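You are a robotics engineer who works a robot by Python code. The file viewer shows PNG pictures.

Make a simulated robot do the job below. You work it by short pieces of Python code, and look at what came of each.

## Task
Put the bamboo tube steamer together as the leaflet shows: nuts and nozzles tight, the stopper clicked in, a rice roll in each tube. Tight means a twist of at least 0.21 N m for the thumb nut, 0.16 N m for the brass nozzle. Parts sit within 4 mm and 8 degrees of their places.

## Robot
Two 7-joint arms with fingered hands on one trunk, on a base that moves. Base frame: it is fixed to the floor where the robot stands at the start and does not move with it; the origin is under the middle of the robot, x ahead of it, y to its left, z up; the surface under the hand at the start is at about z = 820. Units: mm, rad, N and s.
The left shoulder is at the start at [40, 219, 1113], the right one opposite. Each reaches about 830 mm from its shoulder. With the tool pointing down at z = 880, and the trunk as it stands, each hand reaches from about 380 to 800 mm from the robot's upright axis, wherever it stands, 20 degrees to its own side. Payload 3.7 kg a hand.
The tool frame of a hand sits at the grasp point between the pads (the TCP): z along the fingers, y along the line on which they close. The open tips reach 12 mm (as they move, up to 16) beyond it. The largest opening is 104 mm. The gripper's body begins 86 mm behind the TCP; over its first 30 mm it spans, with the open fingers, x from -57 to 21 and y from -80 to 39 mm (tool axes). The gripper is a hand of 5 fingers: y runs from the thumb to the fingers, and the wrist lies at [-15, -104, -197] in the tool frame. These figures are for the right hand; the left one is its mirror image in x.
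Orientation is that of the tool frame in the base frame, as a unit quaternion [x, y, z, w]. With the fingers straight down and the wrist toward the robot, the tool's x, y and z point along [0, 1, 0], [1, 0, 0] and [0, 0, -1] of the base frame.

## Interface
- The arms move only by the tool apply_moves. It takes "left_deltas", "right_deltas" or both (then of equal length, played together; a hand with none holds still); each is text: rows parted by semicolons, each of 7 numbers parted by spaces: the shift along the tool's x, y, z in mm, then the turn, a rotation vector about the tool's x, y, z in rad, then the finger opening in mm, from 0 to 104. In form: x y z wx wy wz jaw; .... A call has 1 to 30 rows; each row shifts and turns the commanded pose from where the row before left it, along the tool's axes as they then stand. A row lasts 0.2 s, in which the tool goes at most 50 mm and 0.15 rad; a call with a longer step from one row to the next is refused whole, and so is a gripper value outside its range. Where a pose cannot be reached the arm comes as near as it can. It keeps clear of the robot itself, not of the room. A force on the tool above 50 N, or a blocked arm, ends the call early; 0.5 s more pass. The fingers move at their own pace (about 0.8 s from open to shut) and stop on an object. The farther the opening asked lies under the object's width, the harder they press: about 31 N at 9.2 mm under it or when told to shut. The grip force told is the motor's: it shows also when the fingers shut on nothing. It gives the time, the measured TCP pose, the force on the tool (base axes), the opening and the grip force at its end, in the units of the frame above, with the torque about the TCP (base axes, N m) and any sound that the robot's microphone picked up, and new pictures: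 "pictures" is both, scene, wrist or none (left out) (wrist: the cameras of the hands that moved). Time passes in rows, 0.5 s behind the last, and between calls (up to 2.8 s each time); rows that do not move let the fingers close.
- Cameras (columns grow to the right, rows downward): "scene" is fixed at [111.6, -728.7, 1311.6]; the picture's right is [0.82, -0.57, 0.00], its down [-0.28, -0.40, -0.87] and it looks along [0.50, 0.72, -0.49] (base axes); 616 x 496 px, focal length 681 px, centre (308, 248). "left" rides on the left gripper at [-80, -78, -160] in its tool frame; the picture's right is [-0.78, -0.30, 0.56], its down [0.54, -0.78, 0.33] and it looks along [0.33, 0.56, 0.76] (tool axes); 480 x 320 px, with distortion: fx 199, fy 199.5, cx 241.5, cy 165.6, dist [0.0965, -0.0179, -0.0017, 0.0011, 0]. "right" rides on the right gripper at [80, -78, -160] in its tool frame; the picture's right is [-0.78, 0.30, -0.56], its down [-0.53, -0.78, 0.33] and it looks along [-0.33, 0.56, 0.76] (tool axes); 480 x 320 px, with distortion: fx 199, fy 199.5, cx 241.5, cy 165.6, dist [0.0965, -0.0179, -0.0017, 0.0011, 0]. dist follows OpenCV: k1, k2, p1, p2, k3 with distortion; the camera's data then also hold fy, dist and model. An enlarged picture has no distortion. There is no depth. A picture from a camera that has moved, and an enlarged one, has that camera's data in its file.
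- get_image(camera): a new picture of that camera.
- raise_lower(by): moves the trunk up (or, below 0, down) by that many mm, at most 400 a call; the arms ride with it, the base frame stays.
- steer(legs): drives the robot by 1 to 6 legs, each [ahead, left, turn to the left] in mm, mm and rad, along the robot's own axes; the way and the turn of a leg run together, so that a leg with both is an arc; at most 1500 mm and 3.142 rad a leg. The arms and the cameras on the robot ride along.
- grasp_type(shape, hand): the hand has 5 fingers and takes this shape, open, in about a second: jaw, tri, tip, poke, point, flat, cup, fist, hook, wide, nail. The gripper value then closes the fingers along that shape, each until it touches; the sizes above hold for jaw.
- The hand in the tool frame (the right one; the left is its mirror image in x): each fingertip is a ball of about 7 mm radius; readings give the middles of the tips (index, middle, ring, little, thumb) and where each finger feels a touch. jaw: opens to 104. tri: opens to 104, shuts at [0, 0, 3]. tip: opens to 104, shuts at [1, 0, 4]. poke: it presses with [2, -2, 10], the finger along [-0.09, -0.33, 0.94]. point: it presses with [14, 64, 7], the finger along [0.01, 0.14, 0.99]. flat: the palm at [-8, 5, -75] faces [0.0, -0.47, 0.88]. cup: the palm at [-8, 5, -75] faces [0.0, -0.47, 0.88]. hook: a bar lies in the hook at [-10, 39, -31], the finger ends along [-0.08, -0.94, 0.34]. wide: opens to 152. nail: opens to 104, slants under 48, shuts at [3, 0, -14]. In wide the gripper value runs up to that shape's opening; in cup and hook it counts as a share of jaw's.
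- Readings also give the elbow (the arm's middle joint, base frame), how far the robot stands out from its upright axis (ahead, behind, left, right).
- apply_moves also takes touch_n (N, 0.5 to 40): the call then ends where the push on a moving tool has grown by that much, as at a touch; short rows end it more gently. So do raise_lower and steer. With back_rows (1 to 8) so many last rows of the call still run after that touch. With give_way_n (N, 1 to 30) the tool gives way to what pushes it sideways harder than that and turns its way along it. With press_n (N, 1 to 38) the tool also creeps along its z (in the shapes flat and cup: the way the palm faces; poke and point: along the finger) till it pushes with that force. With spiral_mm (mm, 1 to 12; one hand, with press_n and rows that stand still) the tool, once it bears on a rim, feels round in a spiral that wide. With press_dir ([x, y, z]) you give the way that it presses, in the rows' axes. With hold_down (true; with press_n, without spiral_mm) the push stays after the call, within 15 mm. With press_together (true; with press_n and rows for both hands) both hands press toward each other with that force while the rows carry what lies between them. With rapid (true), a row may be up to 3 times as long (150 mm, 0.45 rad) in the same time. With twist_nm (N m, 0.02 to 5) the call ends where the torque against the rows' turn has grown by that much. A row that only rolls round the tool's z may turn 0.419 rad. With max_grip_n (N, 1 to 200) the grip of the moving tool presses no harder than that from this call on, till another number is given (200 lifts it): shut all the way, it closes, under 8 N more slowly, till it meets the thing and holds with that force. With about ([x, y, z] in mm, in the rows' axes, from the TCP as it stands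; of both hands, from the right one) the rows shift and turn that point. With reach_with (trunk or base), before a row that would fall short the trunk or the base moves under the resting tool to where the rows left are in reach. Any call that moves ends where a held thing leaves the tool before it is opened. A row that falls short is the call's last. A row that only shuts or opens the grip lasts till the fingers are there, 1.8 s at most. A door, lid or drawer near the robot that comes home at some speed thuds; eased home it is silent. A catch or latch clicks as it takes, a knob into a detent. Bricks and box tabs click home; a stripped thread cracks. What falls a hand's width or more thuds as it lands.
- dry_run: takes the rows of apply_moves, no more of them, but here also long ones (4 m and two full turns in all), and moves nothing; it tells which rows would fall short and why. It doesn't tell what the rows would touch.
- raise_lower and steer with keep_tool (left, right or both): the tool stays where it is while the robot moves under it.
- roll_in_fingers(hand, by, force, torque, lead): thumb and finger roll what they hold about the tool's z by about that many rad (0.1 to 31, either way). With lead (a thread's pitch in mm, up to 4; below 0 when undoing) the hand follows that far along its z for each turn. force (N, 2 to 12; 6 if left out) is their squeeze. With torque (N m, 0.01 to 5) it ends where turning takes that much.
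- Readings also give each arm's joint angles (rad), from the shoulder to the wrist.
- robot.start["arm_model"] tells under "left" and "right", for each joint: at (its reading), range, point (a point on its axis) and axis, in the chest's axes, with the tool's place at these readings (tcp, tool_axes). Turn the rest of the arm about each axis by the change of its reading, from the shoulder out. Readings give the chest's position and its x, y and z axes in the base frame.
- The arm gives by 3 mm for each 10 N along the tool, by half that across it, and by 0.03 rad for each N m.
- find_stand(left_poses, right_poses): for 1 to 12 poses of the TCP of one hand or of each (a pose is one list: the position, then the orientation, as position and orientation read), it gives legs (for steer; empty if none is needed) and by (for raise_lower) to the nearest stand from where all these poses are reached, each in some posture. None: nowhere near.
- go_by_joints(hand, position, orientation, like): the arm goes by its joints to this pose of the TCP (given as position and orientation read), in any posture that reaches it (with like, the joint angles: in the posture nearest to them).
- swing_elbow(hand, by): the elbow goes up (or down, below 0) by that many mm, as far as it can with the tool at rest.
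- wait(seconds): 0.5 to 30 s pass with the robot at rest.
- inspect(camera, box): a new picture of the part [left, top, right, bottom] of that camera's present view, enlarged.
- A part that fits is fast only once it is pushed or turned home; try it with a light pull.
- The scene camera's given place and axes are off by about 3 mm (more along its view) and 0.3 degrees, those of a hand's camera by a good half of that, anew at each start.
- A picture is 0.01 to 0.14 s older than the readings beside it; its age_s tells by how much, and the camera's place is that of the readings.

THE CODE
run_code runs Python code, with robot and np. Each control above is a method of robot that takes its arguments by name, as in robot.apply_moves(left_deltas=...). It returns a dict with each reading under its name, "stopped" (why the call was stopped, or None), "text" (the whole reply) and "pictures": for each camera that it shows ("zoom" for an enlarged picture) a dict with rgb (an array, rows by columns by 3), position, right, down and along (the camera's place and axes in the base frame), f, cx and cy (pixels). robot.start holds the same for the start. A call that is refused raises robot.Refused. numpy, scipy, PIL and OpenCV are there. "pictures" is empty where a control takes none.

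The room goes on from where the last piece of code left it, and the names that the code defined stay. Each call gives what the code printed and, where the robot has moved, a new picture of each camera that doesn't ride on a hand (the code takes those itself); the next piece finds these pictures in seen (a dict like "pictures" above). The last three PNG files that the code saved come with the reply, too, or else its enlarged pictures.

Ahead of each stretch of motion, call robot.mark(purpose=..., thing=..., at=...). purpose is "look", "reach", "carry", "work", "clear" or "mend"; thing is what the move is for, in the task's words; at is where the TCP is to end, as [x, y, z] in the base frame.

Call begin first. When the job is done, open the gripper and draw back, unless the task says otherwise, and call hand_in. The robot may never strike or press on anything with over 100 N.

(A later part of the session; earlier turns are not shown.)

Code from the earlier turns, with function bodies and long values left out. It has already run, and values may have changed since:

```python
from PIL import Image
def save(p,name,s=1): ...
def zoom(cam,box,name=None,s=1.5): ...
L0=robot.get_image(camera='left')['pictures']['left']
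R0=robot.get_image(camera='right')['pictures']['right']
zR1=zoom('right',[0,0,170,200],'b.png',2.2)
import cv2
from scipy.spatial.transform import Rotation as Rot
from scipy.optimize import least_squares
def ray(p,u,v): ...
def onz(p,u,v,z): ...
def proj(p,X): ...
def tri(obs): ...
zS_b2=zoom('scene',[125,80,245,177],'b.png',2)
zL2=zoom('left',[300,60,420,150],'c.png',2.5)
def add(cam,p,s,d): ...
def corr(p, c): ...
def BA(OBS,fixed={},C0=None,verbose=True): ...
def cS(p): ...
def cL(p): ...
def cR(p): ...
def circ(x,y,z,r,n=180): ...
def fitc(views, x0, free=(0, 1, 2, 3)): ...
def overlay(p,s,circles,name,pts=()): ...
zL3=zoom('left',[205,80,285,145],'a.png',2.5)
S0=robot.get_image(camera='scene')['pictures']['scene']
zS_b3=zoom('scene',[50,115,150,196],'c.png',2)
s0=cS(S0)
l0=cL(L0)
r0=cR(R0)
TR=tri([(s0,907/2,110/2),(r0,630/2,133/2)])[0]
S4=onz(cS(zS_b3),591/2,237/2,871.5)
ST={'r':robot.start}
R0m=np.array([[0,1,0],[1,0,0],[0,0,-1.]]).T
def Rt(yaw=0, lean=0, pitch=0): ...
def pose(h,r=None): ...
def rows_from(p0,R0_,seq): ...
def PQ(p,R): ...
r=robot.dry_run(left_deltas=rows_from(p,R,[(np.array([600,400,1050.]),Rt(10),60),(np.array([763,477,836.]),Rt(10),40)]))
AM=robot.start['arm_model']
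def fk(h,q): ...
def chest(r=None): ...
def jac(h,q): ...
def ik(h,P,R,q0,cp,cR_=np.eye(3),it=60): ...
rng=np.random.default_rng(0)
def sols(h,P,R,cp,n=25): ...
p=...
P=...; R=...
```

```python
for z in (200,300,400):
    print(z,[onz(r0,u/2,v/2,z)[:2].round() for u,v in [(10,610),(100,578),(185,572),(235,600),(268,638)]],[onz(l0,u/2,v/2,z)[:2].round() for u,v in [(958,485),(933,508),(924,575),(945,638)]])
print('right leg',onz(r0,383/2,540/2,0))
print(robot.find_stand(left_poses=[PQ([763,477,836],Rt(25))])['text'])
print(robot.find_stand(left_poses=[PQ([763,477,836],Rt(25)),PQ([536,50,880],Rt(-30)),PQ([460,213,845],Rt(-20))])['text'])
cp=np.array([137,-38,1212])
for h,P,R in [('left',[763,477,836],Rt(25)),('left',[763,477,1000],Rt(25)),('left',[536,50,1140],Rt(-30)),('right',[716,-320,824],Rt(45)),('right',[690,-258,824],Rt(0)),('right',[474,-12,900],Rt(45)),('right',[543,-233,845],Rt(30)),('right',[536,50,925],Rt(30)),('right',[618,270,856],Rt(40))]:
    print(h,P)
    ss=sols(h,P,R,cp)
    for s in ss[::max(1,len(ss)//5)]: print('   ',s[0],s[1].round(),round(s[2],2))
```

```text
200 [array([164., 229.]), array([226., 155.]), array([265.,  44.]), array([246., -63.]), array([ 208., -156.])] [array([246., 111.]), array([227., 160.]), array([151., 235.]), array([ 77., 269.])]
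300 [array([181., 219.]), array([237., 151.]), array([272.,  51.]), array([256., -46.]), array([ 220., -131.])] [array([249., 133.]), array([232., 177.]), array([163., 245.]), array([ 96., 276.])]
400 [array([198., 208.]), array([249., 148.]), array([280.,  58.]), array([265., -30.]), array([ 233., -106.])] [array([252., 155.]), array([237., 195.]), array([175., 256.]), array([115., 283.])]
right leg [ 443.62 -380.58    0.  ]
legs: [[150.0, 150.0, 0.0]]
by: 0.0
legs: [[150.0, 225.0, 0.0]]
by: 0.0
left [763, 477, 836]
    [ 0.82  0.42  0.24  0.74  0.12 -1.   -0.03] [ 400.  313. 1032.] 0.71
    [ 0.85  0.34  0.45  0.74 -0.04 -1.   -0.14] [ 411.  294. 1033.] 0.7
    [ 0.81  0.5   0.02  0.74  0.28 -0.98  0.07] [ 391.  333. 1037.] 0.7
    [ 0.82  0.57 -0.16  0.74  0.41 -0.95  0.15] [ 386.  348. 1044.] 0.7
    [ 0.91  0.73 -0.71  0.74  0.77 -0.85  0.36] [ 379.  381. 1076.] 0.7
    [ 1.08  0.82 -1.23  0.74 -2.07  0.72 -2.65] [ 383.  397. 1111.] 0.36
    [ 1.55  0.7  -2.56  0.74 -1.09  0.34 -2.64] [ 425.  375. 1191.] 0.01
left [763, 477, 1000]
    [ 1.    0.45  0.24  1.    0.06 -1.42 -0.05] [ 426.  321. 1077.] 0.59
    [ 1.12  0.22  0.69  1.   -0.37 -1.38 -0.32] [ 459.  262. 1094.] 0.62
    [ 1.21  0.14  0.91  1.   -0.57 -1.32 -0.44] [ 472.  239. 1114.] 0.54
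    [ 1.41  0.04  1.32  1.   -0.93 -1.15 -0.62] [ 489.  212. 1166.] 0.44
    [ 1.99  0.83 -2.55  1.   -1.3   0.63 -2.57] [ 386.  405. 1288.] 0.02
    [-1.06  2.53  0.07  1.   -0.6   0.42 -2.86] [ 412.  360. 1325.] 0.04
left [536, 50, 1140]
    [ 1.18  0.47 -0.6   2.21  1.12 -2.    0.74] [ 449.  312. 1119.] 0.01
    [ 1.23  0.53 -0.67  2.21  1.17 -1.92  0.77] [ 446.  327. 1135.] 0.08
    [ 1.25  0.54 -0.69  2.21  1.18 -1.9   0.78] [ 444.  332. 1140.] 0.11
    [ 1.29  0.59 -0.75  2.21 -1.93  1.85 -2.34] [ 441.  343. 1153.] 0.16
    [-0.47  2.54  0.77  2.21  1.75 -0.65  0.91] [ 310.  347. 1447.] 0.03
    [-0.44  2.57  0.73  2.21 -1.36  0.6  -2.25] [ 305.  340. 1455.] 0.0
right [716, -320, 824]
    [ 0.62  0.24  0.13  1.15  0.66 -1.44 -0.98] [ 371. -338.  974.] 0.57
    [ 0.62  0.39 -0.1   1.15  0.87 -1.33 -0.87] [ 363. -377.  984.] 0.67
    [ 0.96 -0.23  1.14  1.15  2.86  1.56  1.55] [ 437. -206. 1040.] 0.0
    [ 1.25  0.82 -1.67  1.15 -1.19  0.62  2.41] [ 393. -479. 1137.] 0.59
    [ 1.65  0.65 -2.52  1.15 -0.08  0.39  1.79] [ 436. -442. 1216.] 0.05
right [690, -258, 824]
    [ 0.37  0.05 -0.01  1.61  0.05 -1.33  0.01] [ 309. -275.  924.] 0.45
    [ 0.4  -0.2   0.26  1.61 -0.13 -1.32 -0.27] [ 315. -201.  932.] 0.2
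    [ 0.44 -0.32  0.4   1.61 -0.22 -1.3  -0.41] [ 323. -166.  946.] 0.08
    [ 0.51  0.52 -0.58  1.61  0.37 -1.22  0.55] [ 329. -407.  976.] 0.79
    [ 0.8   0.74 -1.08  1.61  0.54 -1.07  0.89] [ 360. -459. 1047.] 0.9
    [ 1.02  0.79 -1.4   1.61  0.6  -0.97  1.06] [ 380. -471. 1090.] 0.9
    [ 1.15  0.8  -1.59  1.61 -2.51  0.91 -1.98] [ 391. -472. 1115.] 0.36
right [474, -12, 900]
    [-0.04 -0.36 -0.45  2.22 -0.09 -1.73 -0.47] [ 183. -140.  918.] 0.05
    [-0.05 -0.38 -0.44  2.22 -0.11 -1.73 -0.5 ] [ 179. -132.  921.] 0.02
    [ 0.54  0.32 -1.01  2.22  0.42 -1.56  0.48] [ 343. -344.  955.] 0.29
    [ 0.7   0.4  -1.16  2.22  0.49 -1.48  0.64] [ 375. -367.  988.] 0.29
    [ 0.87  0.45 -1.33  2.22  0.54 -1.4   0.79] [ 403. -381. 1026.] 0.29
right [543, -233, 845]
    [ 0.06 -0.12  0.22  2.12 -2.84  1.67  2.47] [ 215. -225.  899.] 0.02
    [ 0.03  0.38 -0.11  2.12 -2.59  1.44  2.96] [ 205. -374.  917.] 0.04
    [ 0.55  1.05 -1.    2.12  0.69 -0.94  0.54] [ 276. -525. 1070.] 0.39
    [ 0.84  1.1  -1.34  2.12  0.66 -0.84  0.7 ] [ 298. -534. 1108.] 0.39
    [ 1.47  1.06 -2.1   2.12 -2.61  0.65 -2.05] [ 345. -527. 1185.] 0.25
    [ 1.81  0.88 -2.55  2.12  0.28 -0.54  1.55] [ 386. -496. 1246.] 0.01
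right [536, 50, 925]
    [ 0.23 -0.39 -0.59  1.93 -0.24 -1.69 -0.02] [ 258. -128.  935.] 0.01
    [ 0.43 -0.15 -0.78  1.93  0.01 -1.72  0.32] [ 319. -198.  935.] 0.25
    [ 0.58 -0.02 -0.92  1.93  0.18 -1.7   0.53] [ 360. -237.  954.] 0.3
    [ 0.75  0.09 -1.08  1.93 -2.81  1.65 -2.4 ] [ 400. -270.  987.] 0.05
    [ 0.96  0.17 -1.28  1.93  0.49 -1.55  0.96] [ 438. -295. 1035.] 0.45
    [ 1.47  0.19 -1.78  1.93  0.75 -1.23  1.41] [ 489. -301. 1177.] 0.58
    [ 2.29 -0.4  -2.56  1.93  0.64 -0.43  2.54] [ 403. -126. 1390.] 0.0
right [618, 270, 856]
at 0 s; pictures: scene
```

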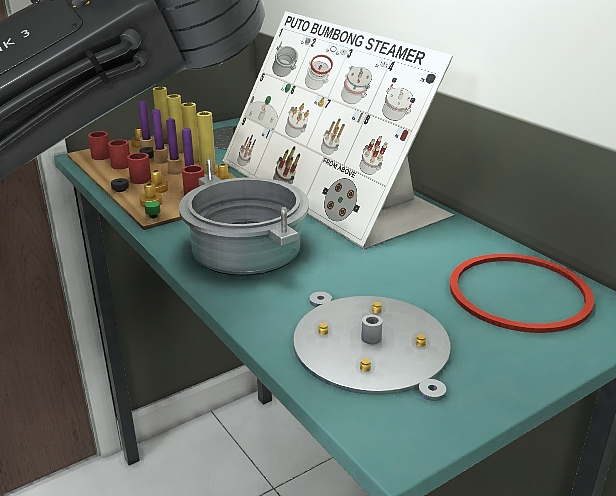

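```python
def upd(r,show=True,hands=('left','right')):
    if 'left_position' in r: ST['r']=r
    if r.get('stopped'): print('STOPPED:',r['stopped'])
    if show:
        for h in hands:
            p,R=pose(h); M=R.as_matrix()
            print(h,'p',p,'yaw %.1f'%np.degrees(np.arctan2(M[1,1],M[0,1])),'z',M[:,2].round(3),'F',r.get(h+'_ft_force'),'T',r.get(h+'_wrist_torque'),'w',r.get(h+'_gripper_width'),'g',r.get(h+'_grasp_force'),'elb',r.get(h+'_elbow'),'q',r.get(h+'_joint angles'))
        known=('stopped','text','pictures','time_s','trunk travel left (down, up)','stands out','chest axes','chest position','robot x, y, heading')
        for k,v in r.items():
            if k not in known and not any(k==h+s for h in('left','right') for s in('_position','_orientation','_ft_force','_wrist_torque','_gripper_width','_grasp_force','_shape','_fingertips','_joint angles','_elbow')): print('  *',k,':',v)
        print('  t',r.get('time_s'),'chest',r.get('chest position'))
    return r
robot.mark(purpose='reach',thing='perforated plate',at=[763,477,836])
r=upd(robot.raise_lower(by=100))
r=upd(robot.steer(legs=[[143,-25,0]]))
print(r['text'])
```

```text
left p [ 353.3  425.  1196.1] yaw 0.1 z [-0. -0. -1.] F [-0.3, -0.2, 0.6] T [0.01, 0.01, 0.0] w 103.6 g 0.1 elb [51.7, 537.0, 1201.3] q [-0.113, 1.492, 0.878, 2.042, 1.574, -1.702, 0.414]
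right p [ 424.7   35.1 1214.7] yaw -0.0 z [-0. -0. -1.] F [0.0, 0.1, 0.5] T [0.0, 0.01, 0.01] w 103.7 g 0.0 elb [326.5, -266.2, 1342.0] q [1.976, 0.209, -1.328, 1.772, -1.768, 1.799, -1.632]
  t 1.8 chest [2.5, 3.1, 1211.8]
left p [ 499.2  399.3 1197.4] yaw -0.2 z [-0.01 -0.   -1.  ] F [0.2, -0.3, -0.5] T [-0.01, 0.0, 0.0] w 103.6 g 0.0 elb [192.8, 513.4, 1202.0] q [-0.113, 1.497, 0.876, 2.039, 1.576, -1.7, 0.414]
right p [ 569.4   10.  1214.7] yaw -0.2 z [-0.  0. -1.] F [-0.4, -0.1, -0.2] T [-0.02, 0.0, 0.03] w 103.7 g 0.0 elb [465.3, -292.7, 1337.7] q [1.976, 0.211, -1.328, 1.768, -1.768, 1.799, -1.634]
  t 3.8 chest [145.3, -22.4, 1211.4]
time_s: 3.8
left_position: [499.2, 399.3, 1197.4]
left_orientation: [0.708, 0.706, -0.003, -0.001]
left_ft_force: [0.2, -0.3, -0.5]
left_wrist_torque: [-0.01, 0.0, 0.0]
left_gripper_width: 103.6
left_grasp_force: 0.0
left_shape: jaw
left_fingertips: [[-6.6, 58.7, 2.6], [11.8, 59.3, 4.0], [28.3, 60.0, 0.5], [42.8, 57.0, -19.1], [0.0, -58.2, 1.9]]
left_joint angles: [-0.113, 1.497, 0.876, 2.039, 1.576, -1.7, 0.414]
left_elbow: [192.8, 513.4, 1202.0]
right_position: [569.4, 10.0, 1214.7]
right_orientation: [0.708, 0.706, -0.001, -0.002]
right_ft_force: [-0.4, -0.1, -0.2]
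right_wrist_torque: [-0.02, 0.0, 0.03]
right_gripper_width: 103.7
right_grasp_force: 0.0
right_shape: jaw
right_fingertips: [[6.3, 58.2, 2.9], [-11.2, 59.6, 4.1], [-27.5, 59.3, 0.1], [-42.6, 56.8, -19.2], [0.5, -59.1, 1.8]]
right_joint angles: [1.976, 0.211, -1.328, 1.768, -1.768, 1.799, -1.634]
right_elbow: [465.3, -292.7, 1337.7]
trunk travel left (down, up): [-449.0, 22.0]
robot x, y, heading: [144.4, -24.6, -0.007]
stands out: [504.0, 306.0, 603.0, 322.0]
chest position: [145.3, -22.4, 1211.4]
chest axes: [[1.0, -0.0016, -0.003], [0.0016, 1.0, -0.0016], [0.003, 0.0016, 1.0]]
at 4 s; pictures: scene
```

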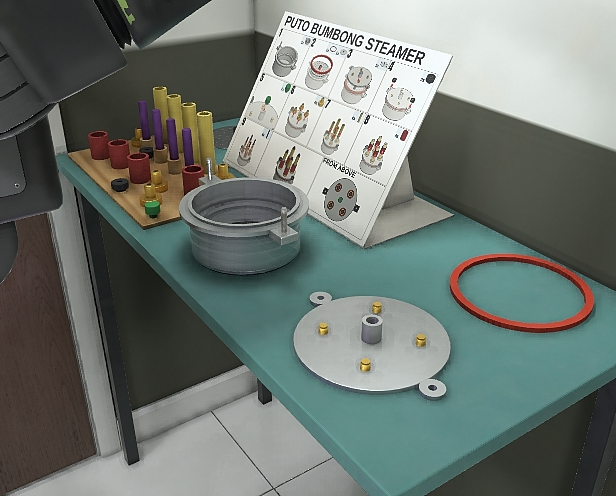

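```python
from scipy.spatial.transform import Slerp
def jaw_now(h): return JAW[h]
JAW={'left':104.,'right':104.}
def plan(p0,R0_,j0,wps,v=45.,w=0.13,blend=40.,n=None,ease=True):
    # wps: list of (p,R,jaw[,blend]); returns the list of poses, one for each row
    Ps=[np.array(p0,float)]+[np.array(x[0],float) for x in wps]
    Rs=[R0_];Js=[j0]
    for x in wps:
        Rs.append(x[1] if x[1] is not None else Rs[-1]); Js.append(x[2] if x[2] is not None else Js[-1])
    V=[np.r_[P,(R*R0_.inv()).as_rotvec()*v/w,j] for P,R,j in zip(Ps,Rs,Js)]
    def dist(a,b): return max(np.linalg.norm((a-b)[:3]),np.linalg.norm((a-b)[3:6]),1e-6)
    pts=[V[0]]
    for i in range(1,len(V)-1):
        b=wps[i-1][3] if len(wps[i-1])>3 else blend
        d0=dist(V[i],V[i-1]);d1=dist(V[i],V[i+1])
        a=V[i]+(V[i-1]-V[i])*min(b/d0,0.5 if i>1 else 0.9); c=V[i]+(V[i+1]-V[i])*min(b/d1,0.5 if i<len(V)-2 else 0.9)
        for t in np.linspace(0,1,15): pts.append((1-t)**2*a+2*t*(1-t)*V[i]+t*t*c)
    pts.append(V[-1]); pts=np.array(pts)
    s=np.r_[0,np.cumsum([dist(a,b) for a,b in zip(pts[:-1],pts[1:])])]
    L=s[-1]
    def prof(N):
        if not ease or N<2: wgt=np.ones(N)
        else: wgt=np.array([min(1,(i+1)/2.5,(N-i)/3.0) for i in range(N)])
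        return wgt/wgt.sum()
    N=1
    while prof(N).max()*L>v: N+=1
    if n: N=max(N,n)
    ss=np.cumsum(prof(N))*L
    out=[]
    for t in ss:
        x=np.array([np.interp(t,s,pts[:,k]) for k in range(7)])
        out.append((x[:3],Rot.from_rotvec(x[3:6]*w/v)*R0_,float(np.clip(x[6],0,104))))
    return out
def mkrows(h,wps,n=None,**k):
    p,R=pose(h); seq=plan(p,R,JAW[h],wps,n=n,**k); return rows_from(p,R,seq),seq
def sim(h,seq,every=3):
    cp,cr=chest(); q=np.array(ST['r'][h+'_joint angles'])
    for i,(P,R,j) in enumerate(seq):
        q,e,pts=ik(h,P,R,q,cp,cr)
        if i%every==0 or i==len(seq)-1: print('  ',i,P.round(),'e%.1f'%e,'elb',pts[3].round(),q)
def dry(h,wps,s=False,**k):
    rows,seq=mkrows(h,wps,**k); r=robot.dry_run(**{h+'_deltas':rows}); print(len(seq),'rows:',r['text'].split('\n')[0])
    if s: sim(h,seq)
    return r
PK=('v','w','blend','ease','n')
def go(h,wps,show=True,**k):
    pk={a:k.pop(a) for a in PK if a in k}
    rows,seq=mkrows(h,wps,**pk)
    r=robot.apply_moves(**{h+'_deltas':rows},**k); JAW[h]=seq[-1][2]
    return upd(r,show,(h,))
def go2(wl,wr,**k):
    pk={a:k.pop(a) for a in PK if a in k}
    n=max(len(mkrows('left',wl,**pk)[1]),len(mkrows('right',wr,**pk)[1])); pk['n']=n
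    rl,sl=mkrows('left',wl,**pk); rr,sr=mkrows('right',wr,**pk)
    r=robot.apply_moves(left_deltas=rl,right_deltas=rr,**k); JAW['left']=sl[-1][2]; JAW['right']=sr[-1][2]
    return upd(r)
r=upd(robot.grasp_type(shape='tip',hand='left'),hands=('left',)); print(r['left_fingertips'])
dry('left',[([745,470,1010],Rt(15),50),([763,477,836],Rt(15),40)],s=True)
dry('right',[([610,-190,1150],Rt(40),104)],s=True)
L1=robot.get_image(camera='left')['pictures']['left']; R1=robot.get_image(camera='right')['pictures']['right']
save(L1,'a.png',2); save(R1,'b.png',2)
```

```text
left p [ 496.   400.  1198.8] yaw -0.0 z [-0. -0. -1.] F [1.3, -0.6, -0.3] T [-0.01, -0.01, -0.03] w 97.8 g 0.1 elb [194.5, 513.8, 1199.3] q [-0.112, 1.496, 0.878, 2.04, 1.574, -1.702, 0.414]
  t 4.7 chest [143.7, -21.6, 1212.6]
[[0.3, 58.4, 2.4], [9.1, -2.8, -45.2], [26.4, -7.8, -52.1], [36.7, -9.0, -55.6], [0.0, -58.2, 1.9]]
13 rows: left hand would fall short: row 11, 12, 13 (row 11: joint 1, 5 at its end (1 is at the shoulder); short by 44.0 mm and 0.0 rad; another posture of the arm reaches the last pose; with reach_with the robot looks for a place from which the rows are in reach)
   0 [ 510.  404. 1188.] e0.0 elb [ 196.  513. 1204.] [-0.14  1.5   0.84  2.02  1.54 -1.64  0.41]
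   3 [ 605.  431. 1116.] e0.1 elb [ 221.  507. 1261.] [-0.39  1.72  0.6   1.81  1.47 -1.16  0.48]
   6 [ 707.  459. 1039.] e0.1 elb [ 318.  468. 1306.] [-0.86  2.07  0.58  1.41  1.64 -0.71  0.52]
   9 [754. 473. 923.] e3.3 elb [ 426.  382. 1299.] [-1.15  2.51  0.05  1.1   2.86 -0.21 -0.15]
   12 [763. 477. 836.] e89.0 elb [ 433.  370. 1303.] [-1.15  2.31  0.18  1.2   2.86 -0.05 -0.37]
8 rows: every row is in reach
   0 [ 569.   -3. 1210.] e0.0 elb [ 469. -306. 1334.] [ 1.95  0.26 -1.33  1.81 -1.78  1.77 -1.68]
   3 [ 589.  -93. 1181.] e0.0 elb [ 441. -415. 1281.] [ 1.8   0.63 -1.27  1.98 -1.76  1.55 -2.15]
   6 [ 608. -179. 1153.] e0.0 elb [ 389. -484. 1238.] [ 1.65  0.92 -1.2   1.94 -1.61  1.36 -2.75]
   7 [ 610. -190. 1150.] e0.0 elb [ 383. -489. 1234.] [ 1.64  0.94 -1.2   1.92 -1.58  1.34 -2.83]
at 5 s; pictures: scene, a.png, b.png
```

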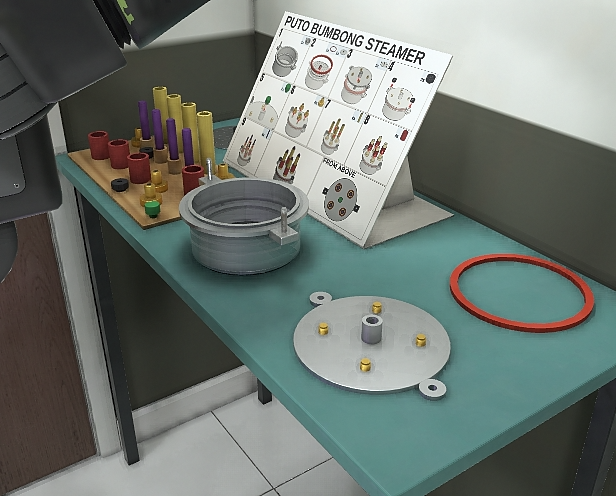

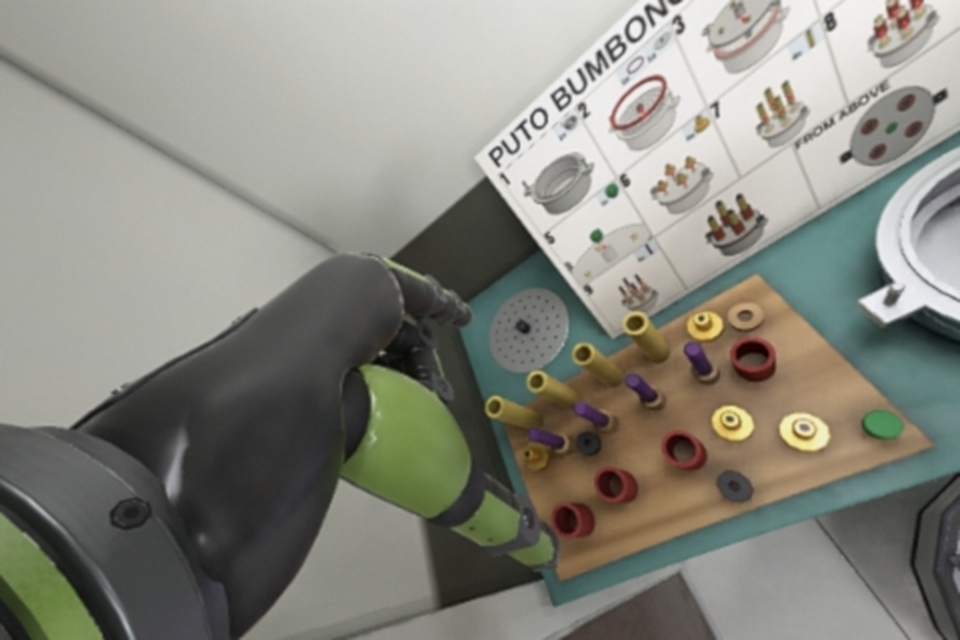

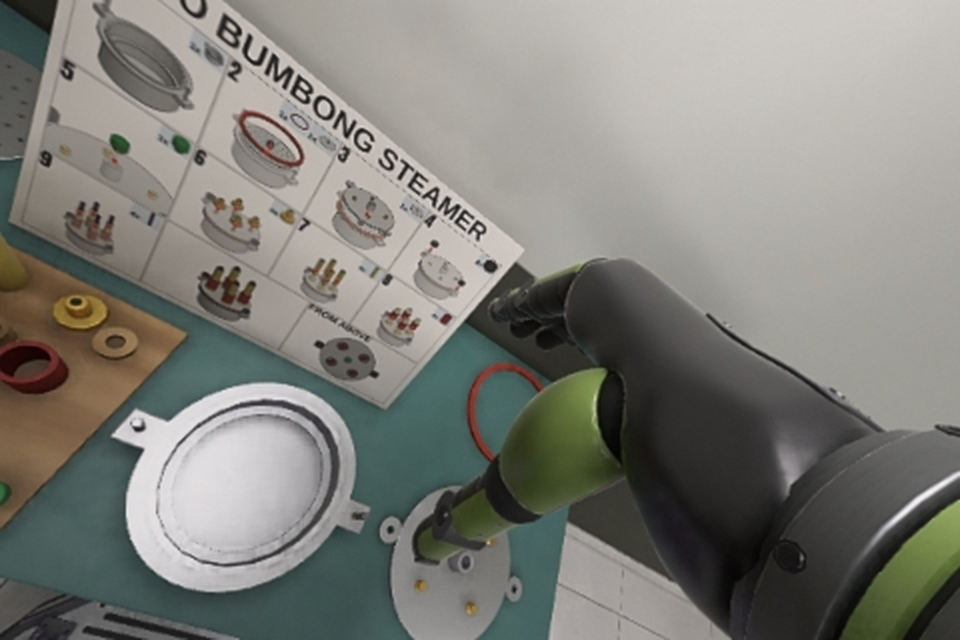

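```python
cp,cr=chest()
def simj(h,q1,n=8):
    cp,cr=chest(); q0=np.array(ST['r'][h+'_joint angles'])
    for t in np.linspace(0,1,n+1):
        p,Rm,pts,_=fk(h,q0+(q1-q0)*t); P=cr@p+cp; M=cr@Rm; sg=1 if h=='left' else -1
        hand=np.array([[sg*x,y,z] for x in(-24,58) for y in(-68,65) for z in(10,-129)]+[[-80*sg,-78,-160]])@M.T+P
        print(round(t,2),P.round(),'elb',(cr@pts[3]+cp).round(),'wr',(cr@pts[5]+cp).round(),'hand box',hand.min(0).round(),hand.max(0).round())
for P,R in [([735,468,1000],Rt(10)),([763,477,836],Rt(10))]:
    q,e,pts=ik('left',P,R,[1.0,0.85,-0.7,1.1,0.9,-1.1,0.4],cp,cr); print(q,e,pts[3])
qh,e,pts=ik('left',[735,468,1000],Rt(10),[1.0,0.85,-0.7,1.1,0.9,-1.1,0.4],cp,cr)
simj('left',qh)
dry('right',[([610,-190,1150],Rt(10),104),([690,-258,900],Rt(0),30),([690,-258,820],Rt(0),30)],s=True)
```

```text
[ 1.01  1.01 -0.68  1.23  1.01 -1.2   0.22] 0.11469516811675874 [ 343.99  456.16 1129.71]
[ 0.89  0.78 -0.72  0.78  1.01 -0.81  0.01] 0.025244163933462523 [ 374.63  408.9  1076.82]
0.0 [ 495.  399. 1201.] elb [ 195.  513. 1203.] wr [ 391.  414. 1399.] hand box [ 417.  319. 1191.] [ 560.  457. 1361.]
0.12 [ 522.  425. 1183.] elb [ 200.  511. 1183.] wr [ 412.  449. 1376.] hand box [ 446.  353. 1167.] [ 588.  498. 1347.]
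0.25 [ 550.  447. 1158.] elb [ 210.  508. 1164.] wr [ 436.  478. 1348.] hand box [ 470.  382. 1138.] [ 618.  532. 1326.]
0.38 [ 579.  464. 1128.] elb [ 224.  503. 1147.] wr [ 464.  497. 1317.] hand box [ 496.  403. 1106.] [ 648.  555. 1299.]
0.5 [ 610.  473. 1096.] elb [ 244.  497. 1133.] wr [ 495.  507. 1285.] hand box [ 526.  414. 1073.] [ 679.  568. 1269.]
0.62 [ 642.  475. 1064.] elb [ 266.  489. 1124.] wr [ 529.  507. 1255.] hand box [ 558.  415. 1042.] [ 710.  571. 1237.]
0.75 [ 673.  474. 1036.] elb [ 291.  479. 1120.] wr [ 563.  499. 1229.] hand box [ 591.  407. 1015.] [ 742.  565. 1208.]
0.88 [ 705.  470. 1014.] elb [ 318.  468. 1122.] wr [ 597.  484. 1209.] hand box [625. 393. 997.] [ 773.  552. 1181.]
1.0 [ 735.  468. 1000.] elb [ 344.  456. 1130.] wr [ 629.  465. 1197.] hand box [658. 376. 990.] [ 803.  536. 1160.]
15 rows: every row is in reach
   0 [ 570.   -6. 1209.] e0.0 elb [ 469. -306. 1335.] [ 1.96  0.26 -1.33  1.81 -1.78  1.78 -1.66]
   3 [ 594. -116. 1174.] e0.0 elb [ 437. -418. 1287.] [ 1.83  0.64 -1.32  2.01 -1.82  1.64 -1.92]
   6 [ 626. -204. 1100.] e0.0 elb [ 388. -485. 1233.] [ 1.65  0.92 -1.37  2.05 -1.95  1.42 -2.16]
   9 [ 663. -235.  983.] e0.0 elb [ 381. -489. 1185.] [ 1.42  0.95 -1.5   1.94 -2.21  1.19 -2.11]
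   12 [ 690. -258.  862.] e0.0 elb [ 386. -474. 1137.] [ 1.21  0.88 -1.58  1.7  -2.43  0.96 -2.02]
   14 [ 690. -258.  820.] e0.0 elb [ 388. -466. 1117.] [ 1.14  0.84 -1.6   1.62 -2.51  0.88 -1.98]
at 7 s; pictures: scene
```

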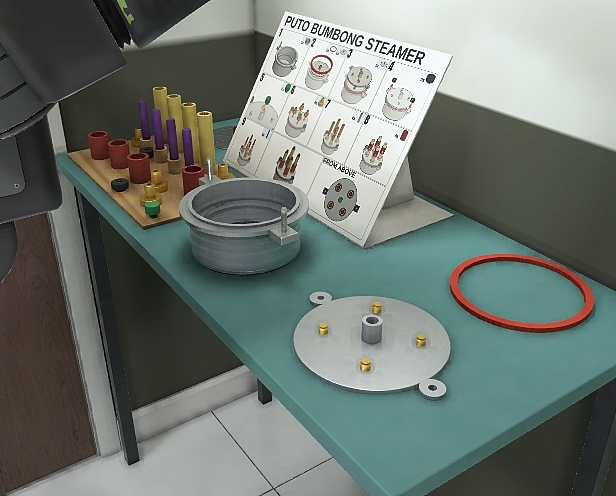

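```python
zL4=zoom('left',[228,135,308,195])
zL5=zoom('left',[235,150,355,280])
zL6=zoom('left',[330,130,470,250])
zR3=zoom('right',[50,185,210,300],'c.png',2.5)
zR4=zoom('right',[185,235,285,320])
zR5=zoom('right',[215,170,295,240])
robot.mark(purpose='reach',thing='perforated plate',at=[763,477,836])
r=upd(robot.go_by_joints(hand='left',position=[735,468,1000],orientation=list(map(float,Rt(10).as_quat())),like=[float(v) for v in qh]),hands=('left',))
L2=robot.get_image(camera='left')['pictures']['left']; save(L2,'a.png',2)
save(zL4,'b.png',2.5)
```

```text
left p [ 734.7  468.4 1000.3] yaw 10.1 z [-0. -0. -1.] F [-0.6, 0.0, 1.2] T [0.0, -0.04, -0.01] w 97.8 g 0.0 elb [340.2, 455.8, 1125.5] q [0.988, 1.002, -0.642, 1.241, 0.998, -1.218, 0.218]
  t 13.8 chest [144.7, -22.0, 1214.4]
at 14 s; pictures: scene, c.png, a.png, b.png
```

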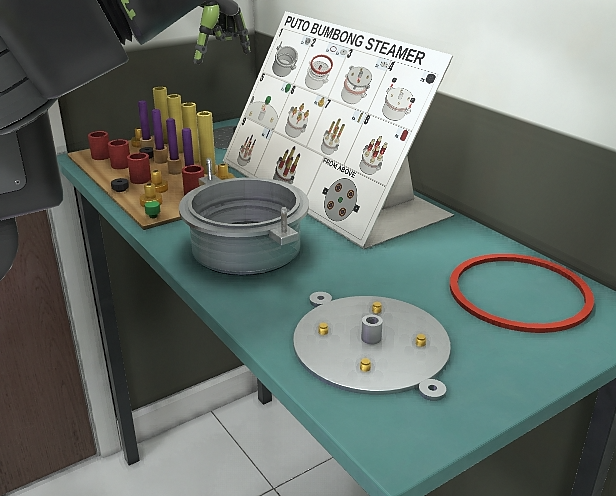

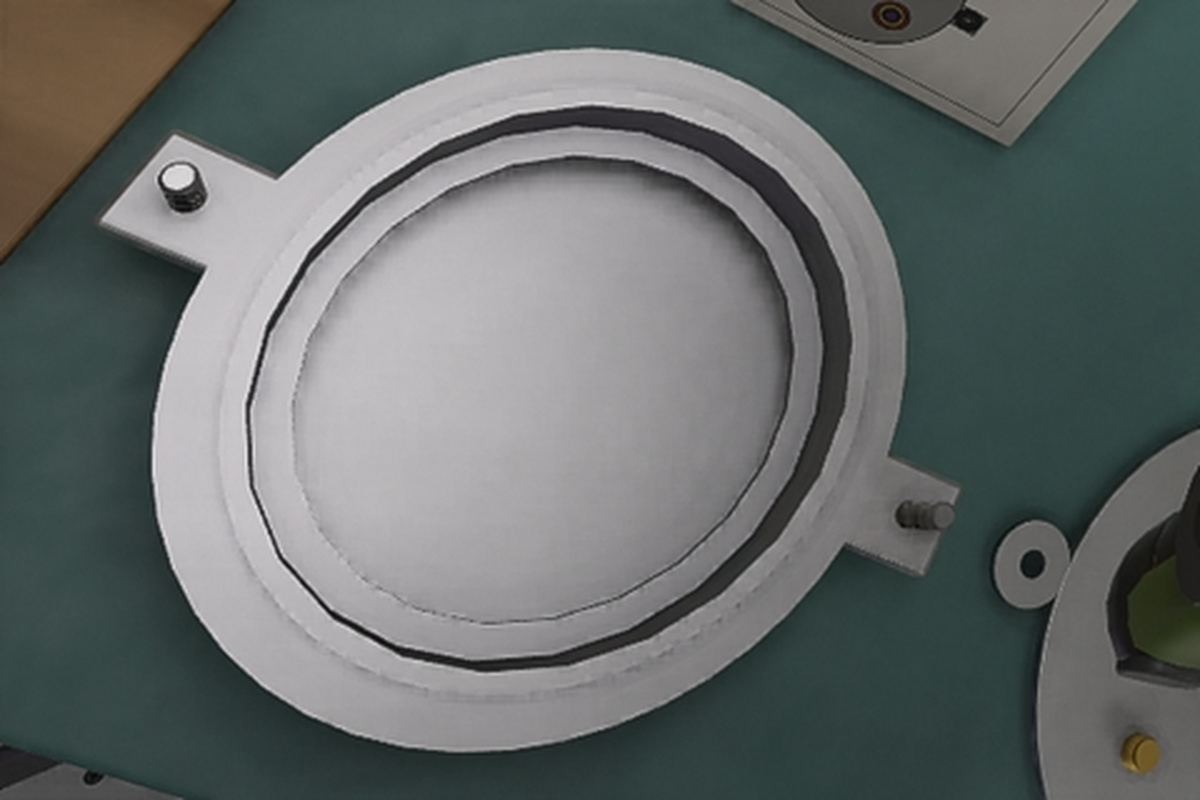

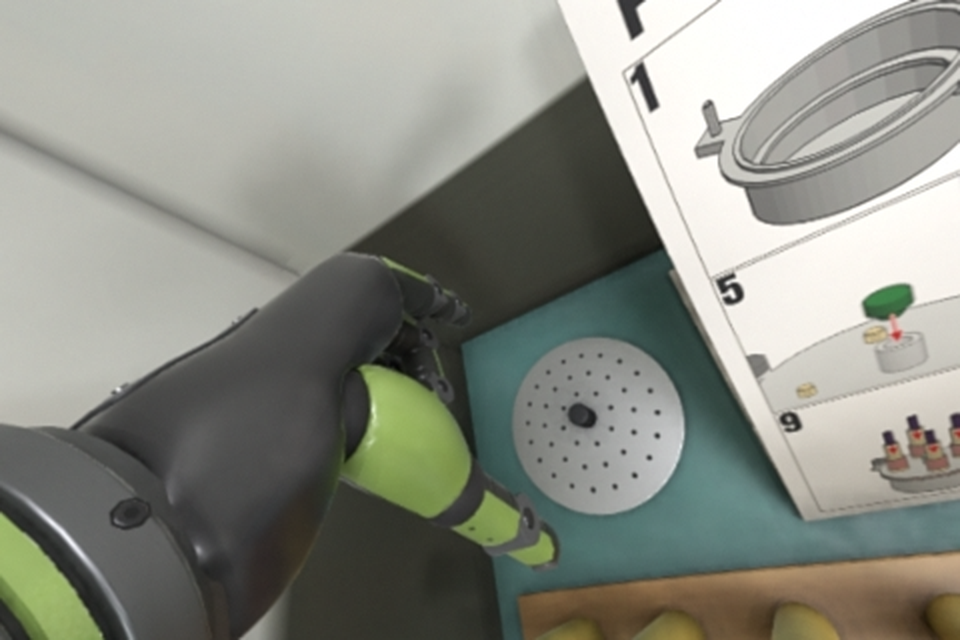

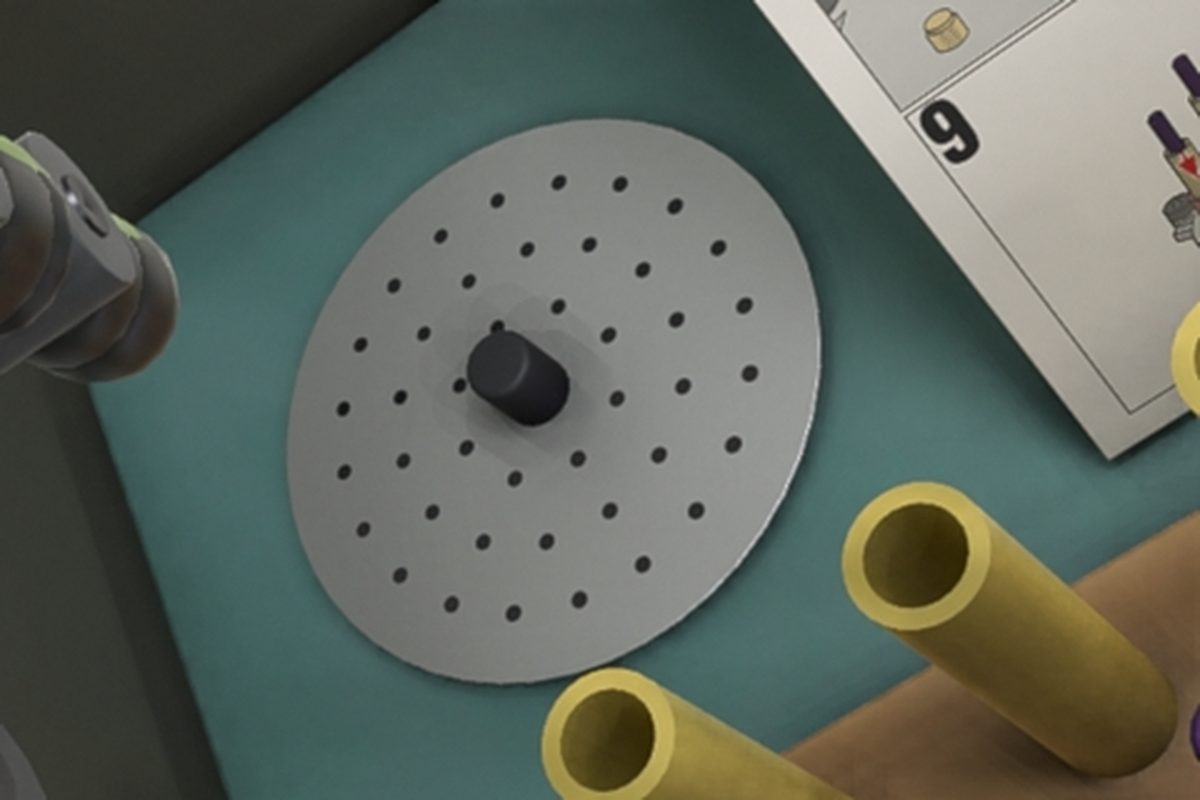

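```python
from scipy.ndimage import map_coordinates, gaussian_filter
def edges(p,P3,Pn3,search,thr=4):
    # P3: points on curve, Pn3: neighbouring points along the curve; returns edge points and normals in the picture
    im=gaussian_filter(p['rgb'].astype(float),(0.8,0.8,0)); H,W=im.shape[:2]
    a=proj(p,P3); b=proj(p,Pn3); t=b-a; t/=np.linalg.norm(t,axis=1)[:,None]; n=np.stack([-t[:,1],t[:,0]],1)
    sc=p['f']/np.abs((P3-p['position'])@p['along']); out=[]
    for i in range(len(a)):
        S=max(2.0,search*sc[i]); s=np.arange(-S,S+.01,0.25); q=a[i]+s[:,None]*n[i]
        if q[:,0].min()<2 or q[:,1].min()<2 or q[:,0].max()>W-2 or q[:,1].max()>H-2: continue
        pr=np.stack([map_coordinates(im[...,c],[q[:,1]-.5,q[:,0]-.5],order=1) for c in range(3)],1)
        g=np.linalg.norm(pr[4:]-pr[:-4],axis=1); ss=s[2:-2]; k=(g*np.exp(-0.5*(ss/S)**2)).argmax()
        if k<2 or k>len(g)-3 or g[k]<thr: continue
        lo,hi=max(0,k-4),min(len(g),k+5); wv=np.clip(g[lo:hi]-0.5*g[k],0,None)
        out.append((i,a[i]+n[i]*(wv@ss[lo:hi]/wv.sum()),n[i],sc[i]))
    return out
def efit(views,x0,free=(0,1,2,3),search=(2.0,1.0,0.6),n=90,thr=4,show=None):
    x=np.array(x0,float); free=list(free); t=np.linspace(0,2*np.pi,n,endpoint=False)
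    def pts(x,t): return np.stack([x[0]+x[3]*np.cos(t),x[1]+x[3]*np.sin(t),np.full(len(t),x[2])],1)
    for S in search:
        data=[]
        for v in views:
            p,arc=(v,None) if isinstance(v,dict) else v
            tt=t if arc is None else np.radians(np.linspace(arc[0],arc[1],max(8,int(n*(arc[1]-arc[0])/360))))
            e=edges(p,pts(x,tt),pts(x,tt+1e-3),S,thr)
            if e: data.append((p,tt[[k[0] for k in e]],np.array([k[1] for k in e]),np.array([k[2] for k in e]),np.array([k[3] for k in e])))
        def res(v):
            y=x.copy(); y[free]=v
            return np.concatenate([((proj(p,pts(y,tt))-q)*nn).sum(1)/sc for p,tt,q,nn,sc in data])
        s=least_squares(res,x[free],loss='cauchy',f_scale=0.2*S); x[free]=s.x
    if show is not None: print(show,x,'n',[len(d[1]) for d in data],'med %.2f'%np.median(np.abs(s.fun)),'in %.2f'%np.mean(np.abs(s.fun)<0.3))
    return x
zL7=zoom('left',[250,160,350,265])
for nm,z in (('L3',zL3),('L4',zL4),('L7',zL7)): efit([cL(z)],[763,477.4,822,73],free=(0,1,3),search=(4,2,1),show=nm)
xp=efit([cL(zL3),cL(zL4),cL(zL7)],[763,477.4,822,73],search=(4,2,1),show='all')
zL8=zoom('left',[270,188,310,228])
print(tri([(cL(zL4),498/2.5,363/2.5),(cL(zL3),487/2.5,393/2.5)]))
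overlay(cL(zL7),2.5,[xp,[xp[0],xp[1],842,9],[xp[0],xp[1],xp[2],9]],'a.png')
overlay(cL(zL8),2.5,[[xp[0],xp[1],842,9],[xp[0],xp[1],xp[2],9]],'b.png')
```

```text
L3 [762.07 477.02 822.    72.95] n [76] med 0.05 in 0.97
L4 [761.42 475.93 822.    72.94] n [89] med 0.04 in 1.00
L7 [763.49 476.75 822.    73.24] n [90] med 0.04 in 1.00
all [763.94 477.28 820.18  73.58] n [77, 41, 90] med 0.11 in 0.75
(array([764.89, 477.85, 837.7 ]), array([0.51, 0.51]))
at 17 s; pictures: a.png, b.png
```

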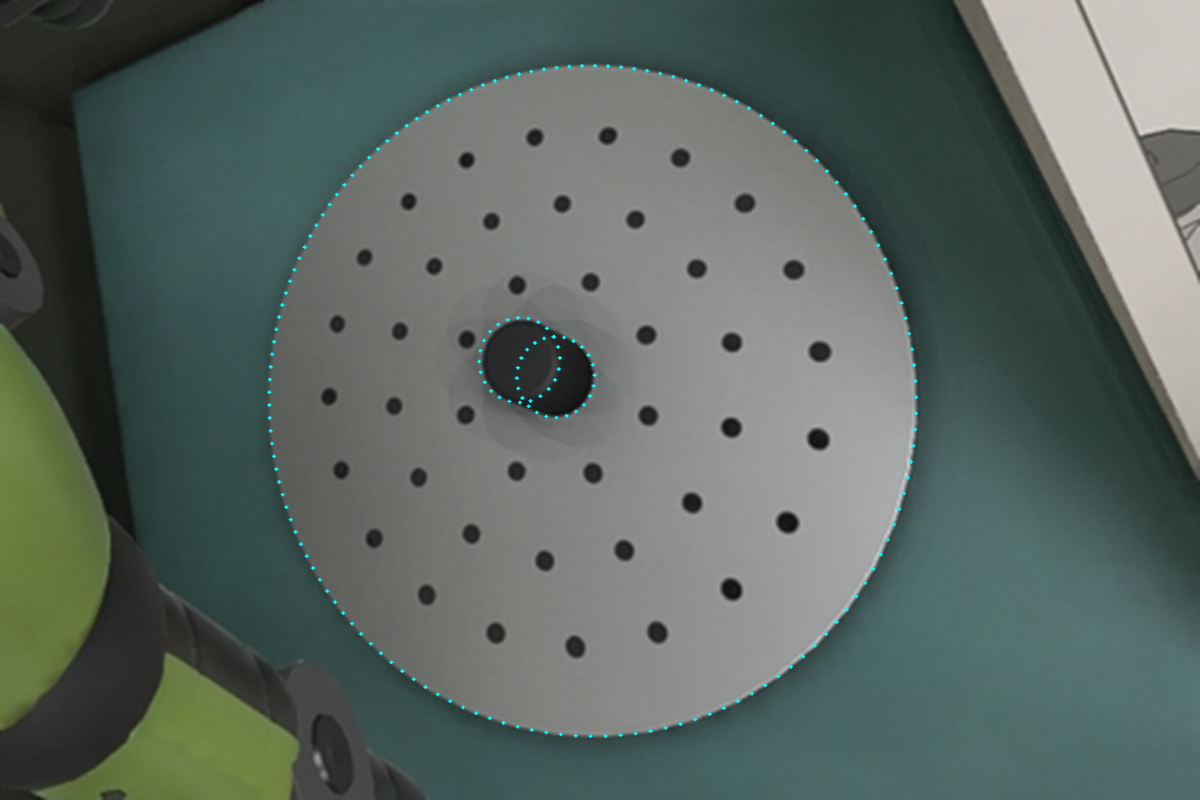

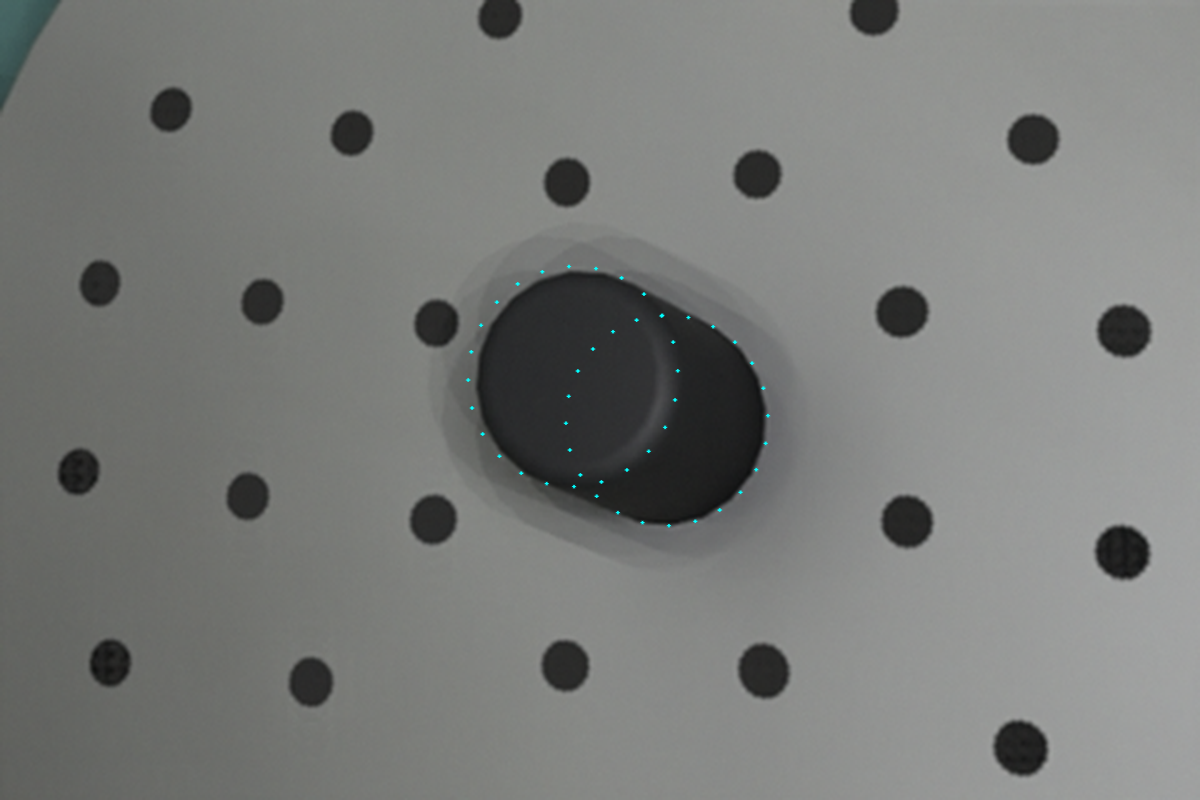

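```python
wp=[([763.5,477,910],Rt(3),40,40),([763.5,477,837.5],Rt(3),36)]
r=dry('left',wp,v=35)
if 'every row' in r['text']:
    r=go('left',wp,v=35); print(r['left_fingertips'])
    zg=zoom('left',[200,130,330,250],'a.png',2.5)
    zoom('scene',[130,20,290,170],'b.png',2)
```

```text
7 rows: every row is in reach
left p [765.3 477.1 837.3] yaw 3.0 z [ 0. -0. -1.] F [-0.1, -0.1, 0.1] T [0.02, -0.03, -0.01] w 32.5 g 0.0 elb [377.2, 402.1, 1074.5] q [0.888, 0.756, -0.63, 0.724, 1.091, -0.84, -0.244]
  * left joints allow a turn about the tool's z of : [0.175, -1.396]
  t 20.5 chest [145.0, -22.2, 1214.4]
[[0.0, 23.9, 4.5], [8.7, -4.2, -47.2], [24.9, -6.8, -55.7], [35.4, -8.3, -61.9], [0.2, -24.1, 2.7]]
at 20 s; pictures: scene, a.png, b.png
```

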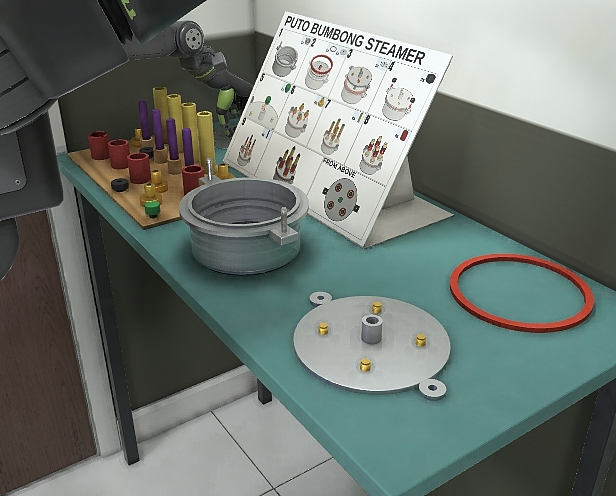

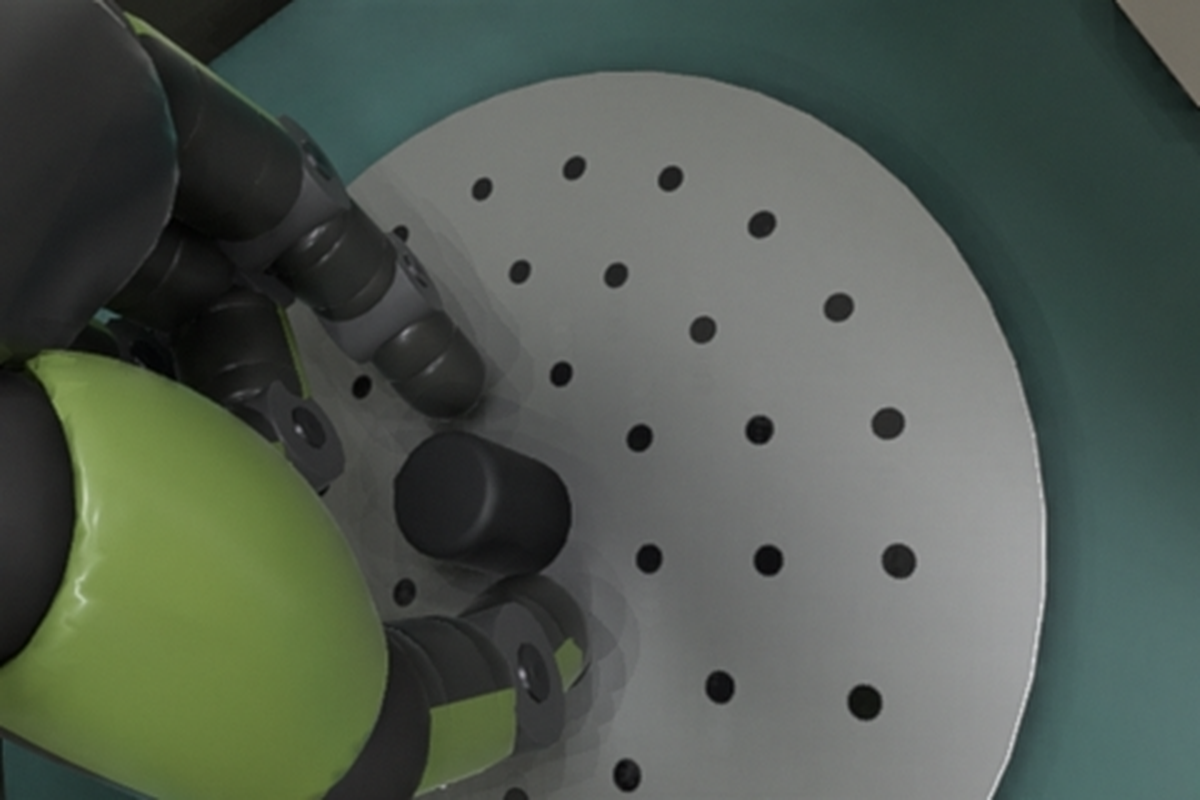

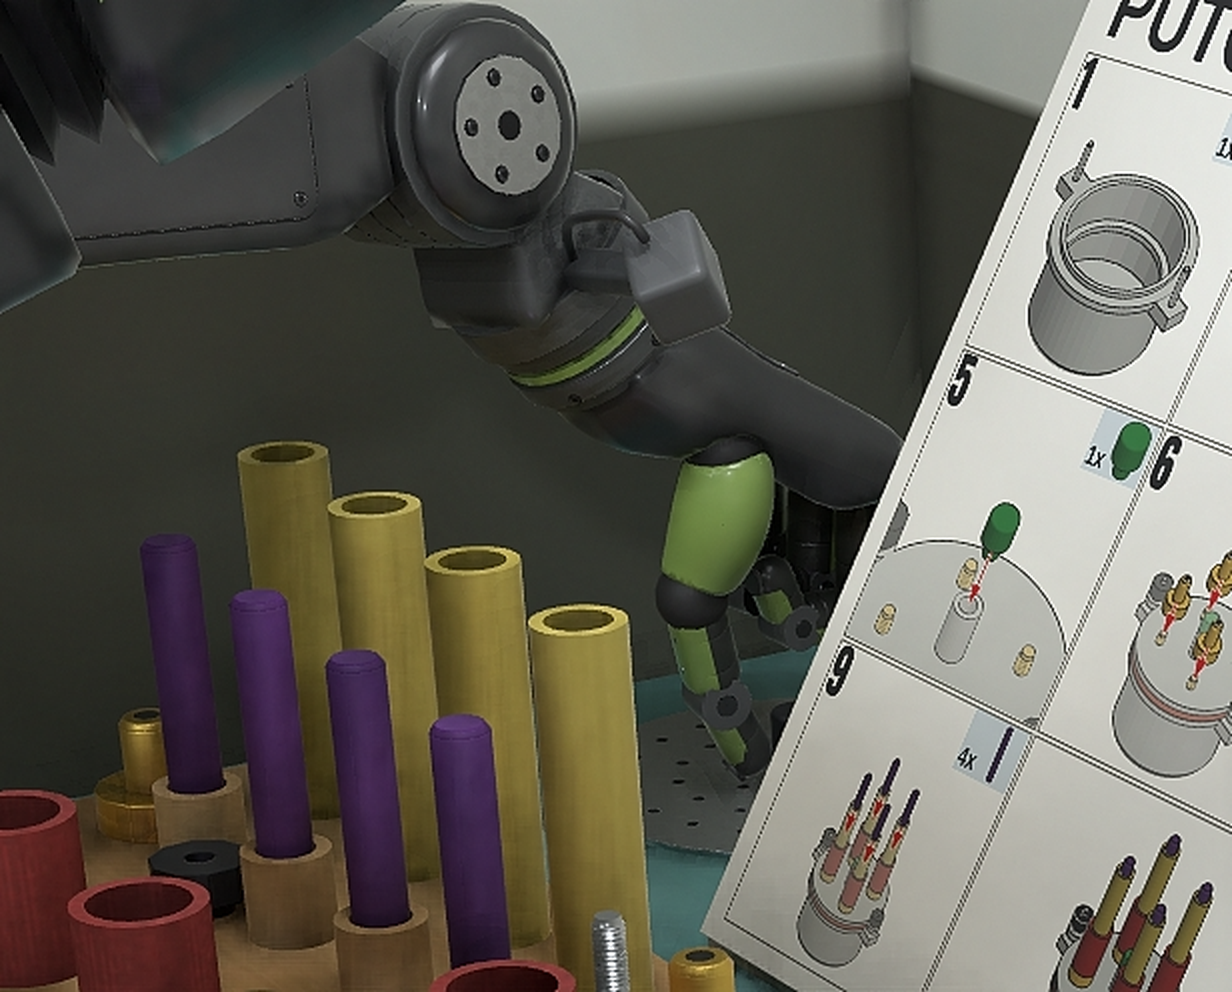

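```python
def tips(h):
    p,R=pose(h); return R.apply(np.array(ST['r'][h+'_fingertips']))+p
def ball(p,Cc,r,n=24):
    d=Cc-p['position']; d/=np.linalg.norm(d); a=np.cross(d,[0,0,1.]); a/=np.linalg.norm(a); b=np.cross(d,a)
    t=np.linspace(0,2*np.pi,n,endpoint=False); return Cc+r*(np.cos(t)[:,None]*a+np.sin(t)[:,None]*b)
def overlay(p,s,circles,name,pts=(),dots=()):
    im=np.array(Image.fromarray(p['rgb']).resize((int(p['rgb'].shape[1]*s),int(p['rgb'].shape[0]*s)),Image.LANCZOS))
    for c in circles:
        for u,v in proj(p,circ(*c,n=int(max(24,c[3]*2))))*s:
            if abs(u)<5000 and abs(v)<5000: cv2.circle(im,(int(u*16-8),int(v*16-8)),20,(0,255,255),-1,cv2.LINE_AA,4)
    for D in dots:
        for u,v in proj(p,D)*s:
            if abs(u)<5000 and abs(v)<5000: cv2.circle(im,(int(u*16-8),int(v*16-8)),20,(255,80,255),-1,cv2.LINE_AA,4)
    for P in pts:
        u,v=proj(p,P)[0]*s
        if abs(u)<5000 and abs(v)<5000: cv2.drawMarker(im,(int(u),int(v)),(255,0,255),cv2.MARKER_CROSS,12,1)
    Image.fromarray(im).save(name)
P=cL(zg)
xp=efit([(P,(-190,20))],[763.5,477,822,73],free=(0,1,2),search=(4,2,1),show='plate')
T=tips('left'); print(T[[0,4]],T[[0,4]].mean(0))
overlay(P,2.5,[xp,[xp[0],xp[1],xp[2]+19,9],[xp[0],xp[1],xp[2],9]],'a.png',dots=[ball(P,T[0],7),ball(P,T[4],7)])
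```

```text
plate [762.76 475.35 823.28  73.  ] n [36] med 0.03 in 1.00
[[789.17 478.34 832.8 ]
 [741.22 476.03 834.6 ]] [765.2  477.18 833.7 ]
at 20 s; pictures: a.png
```

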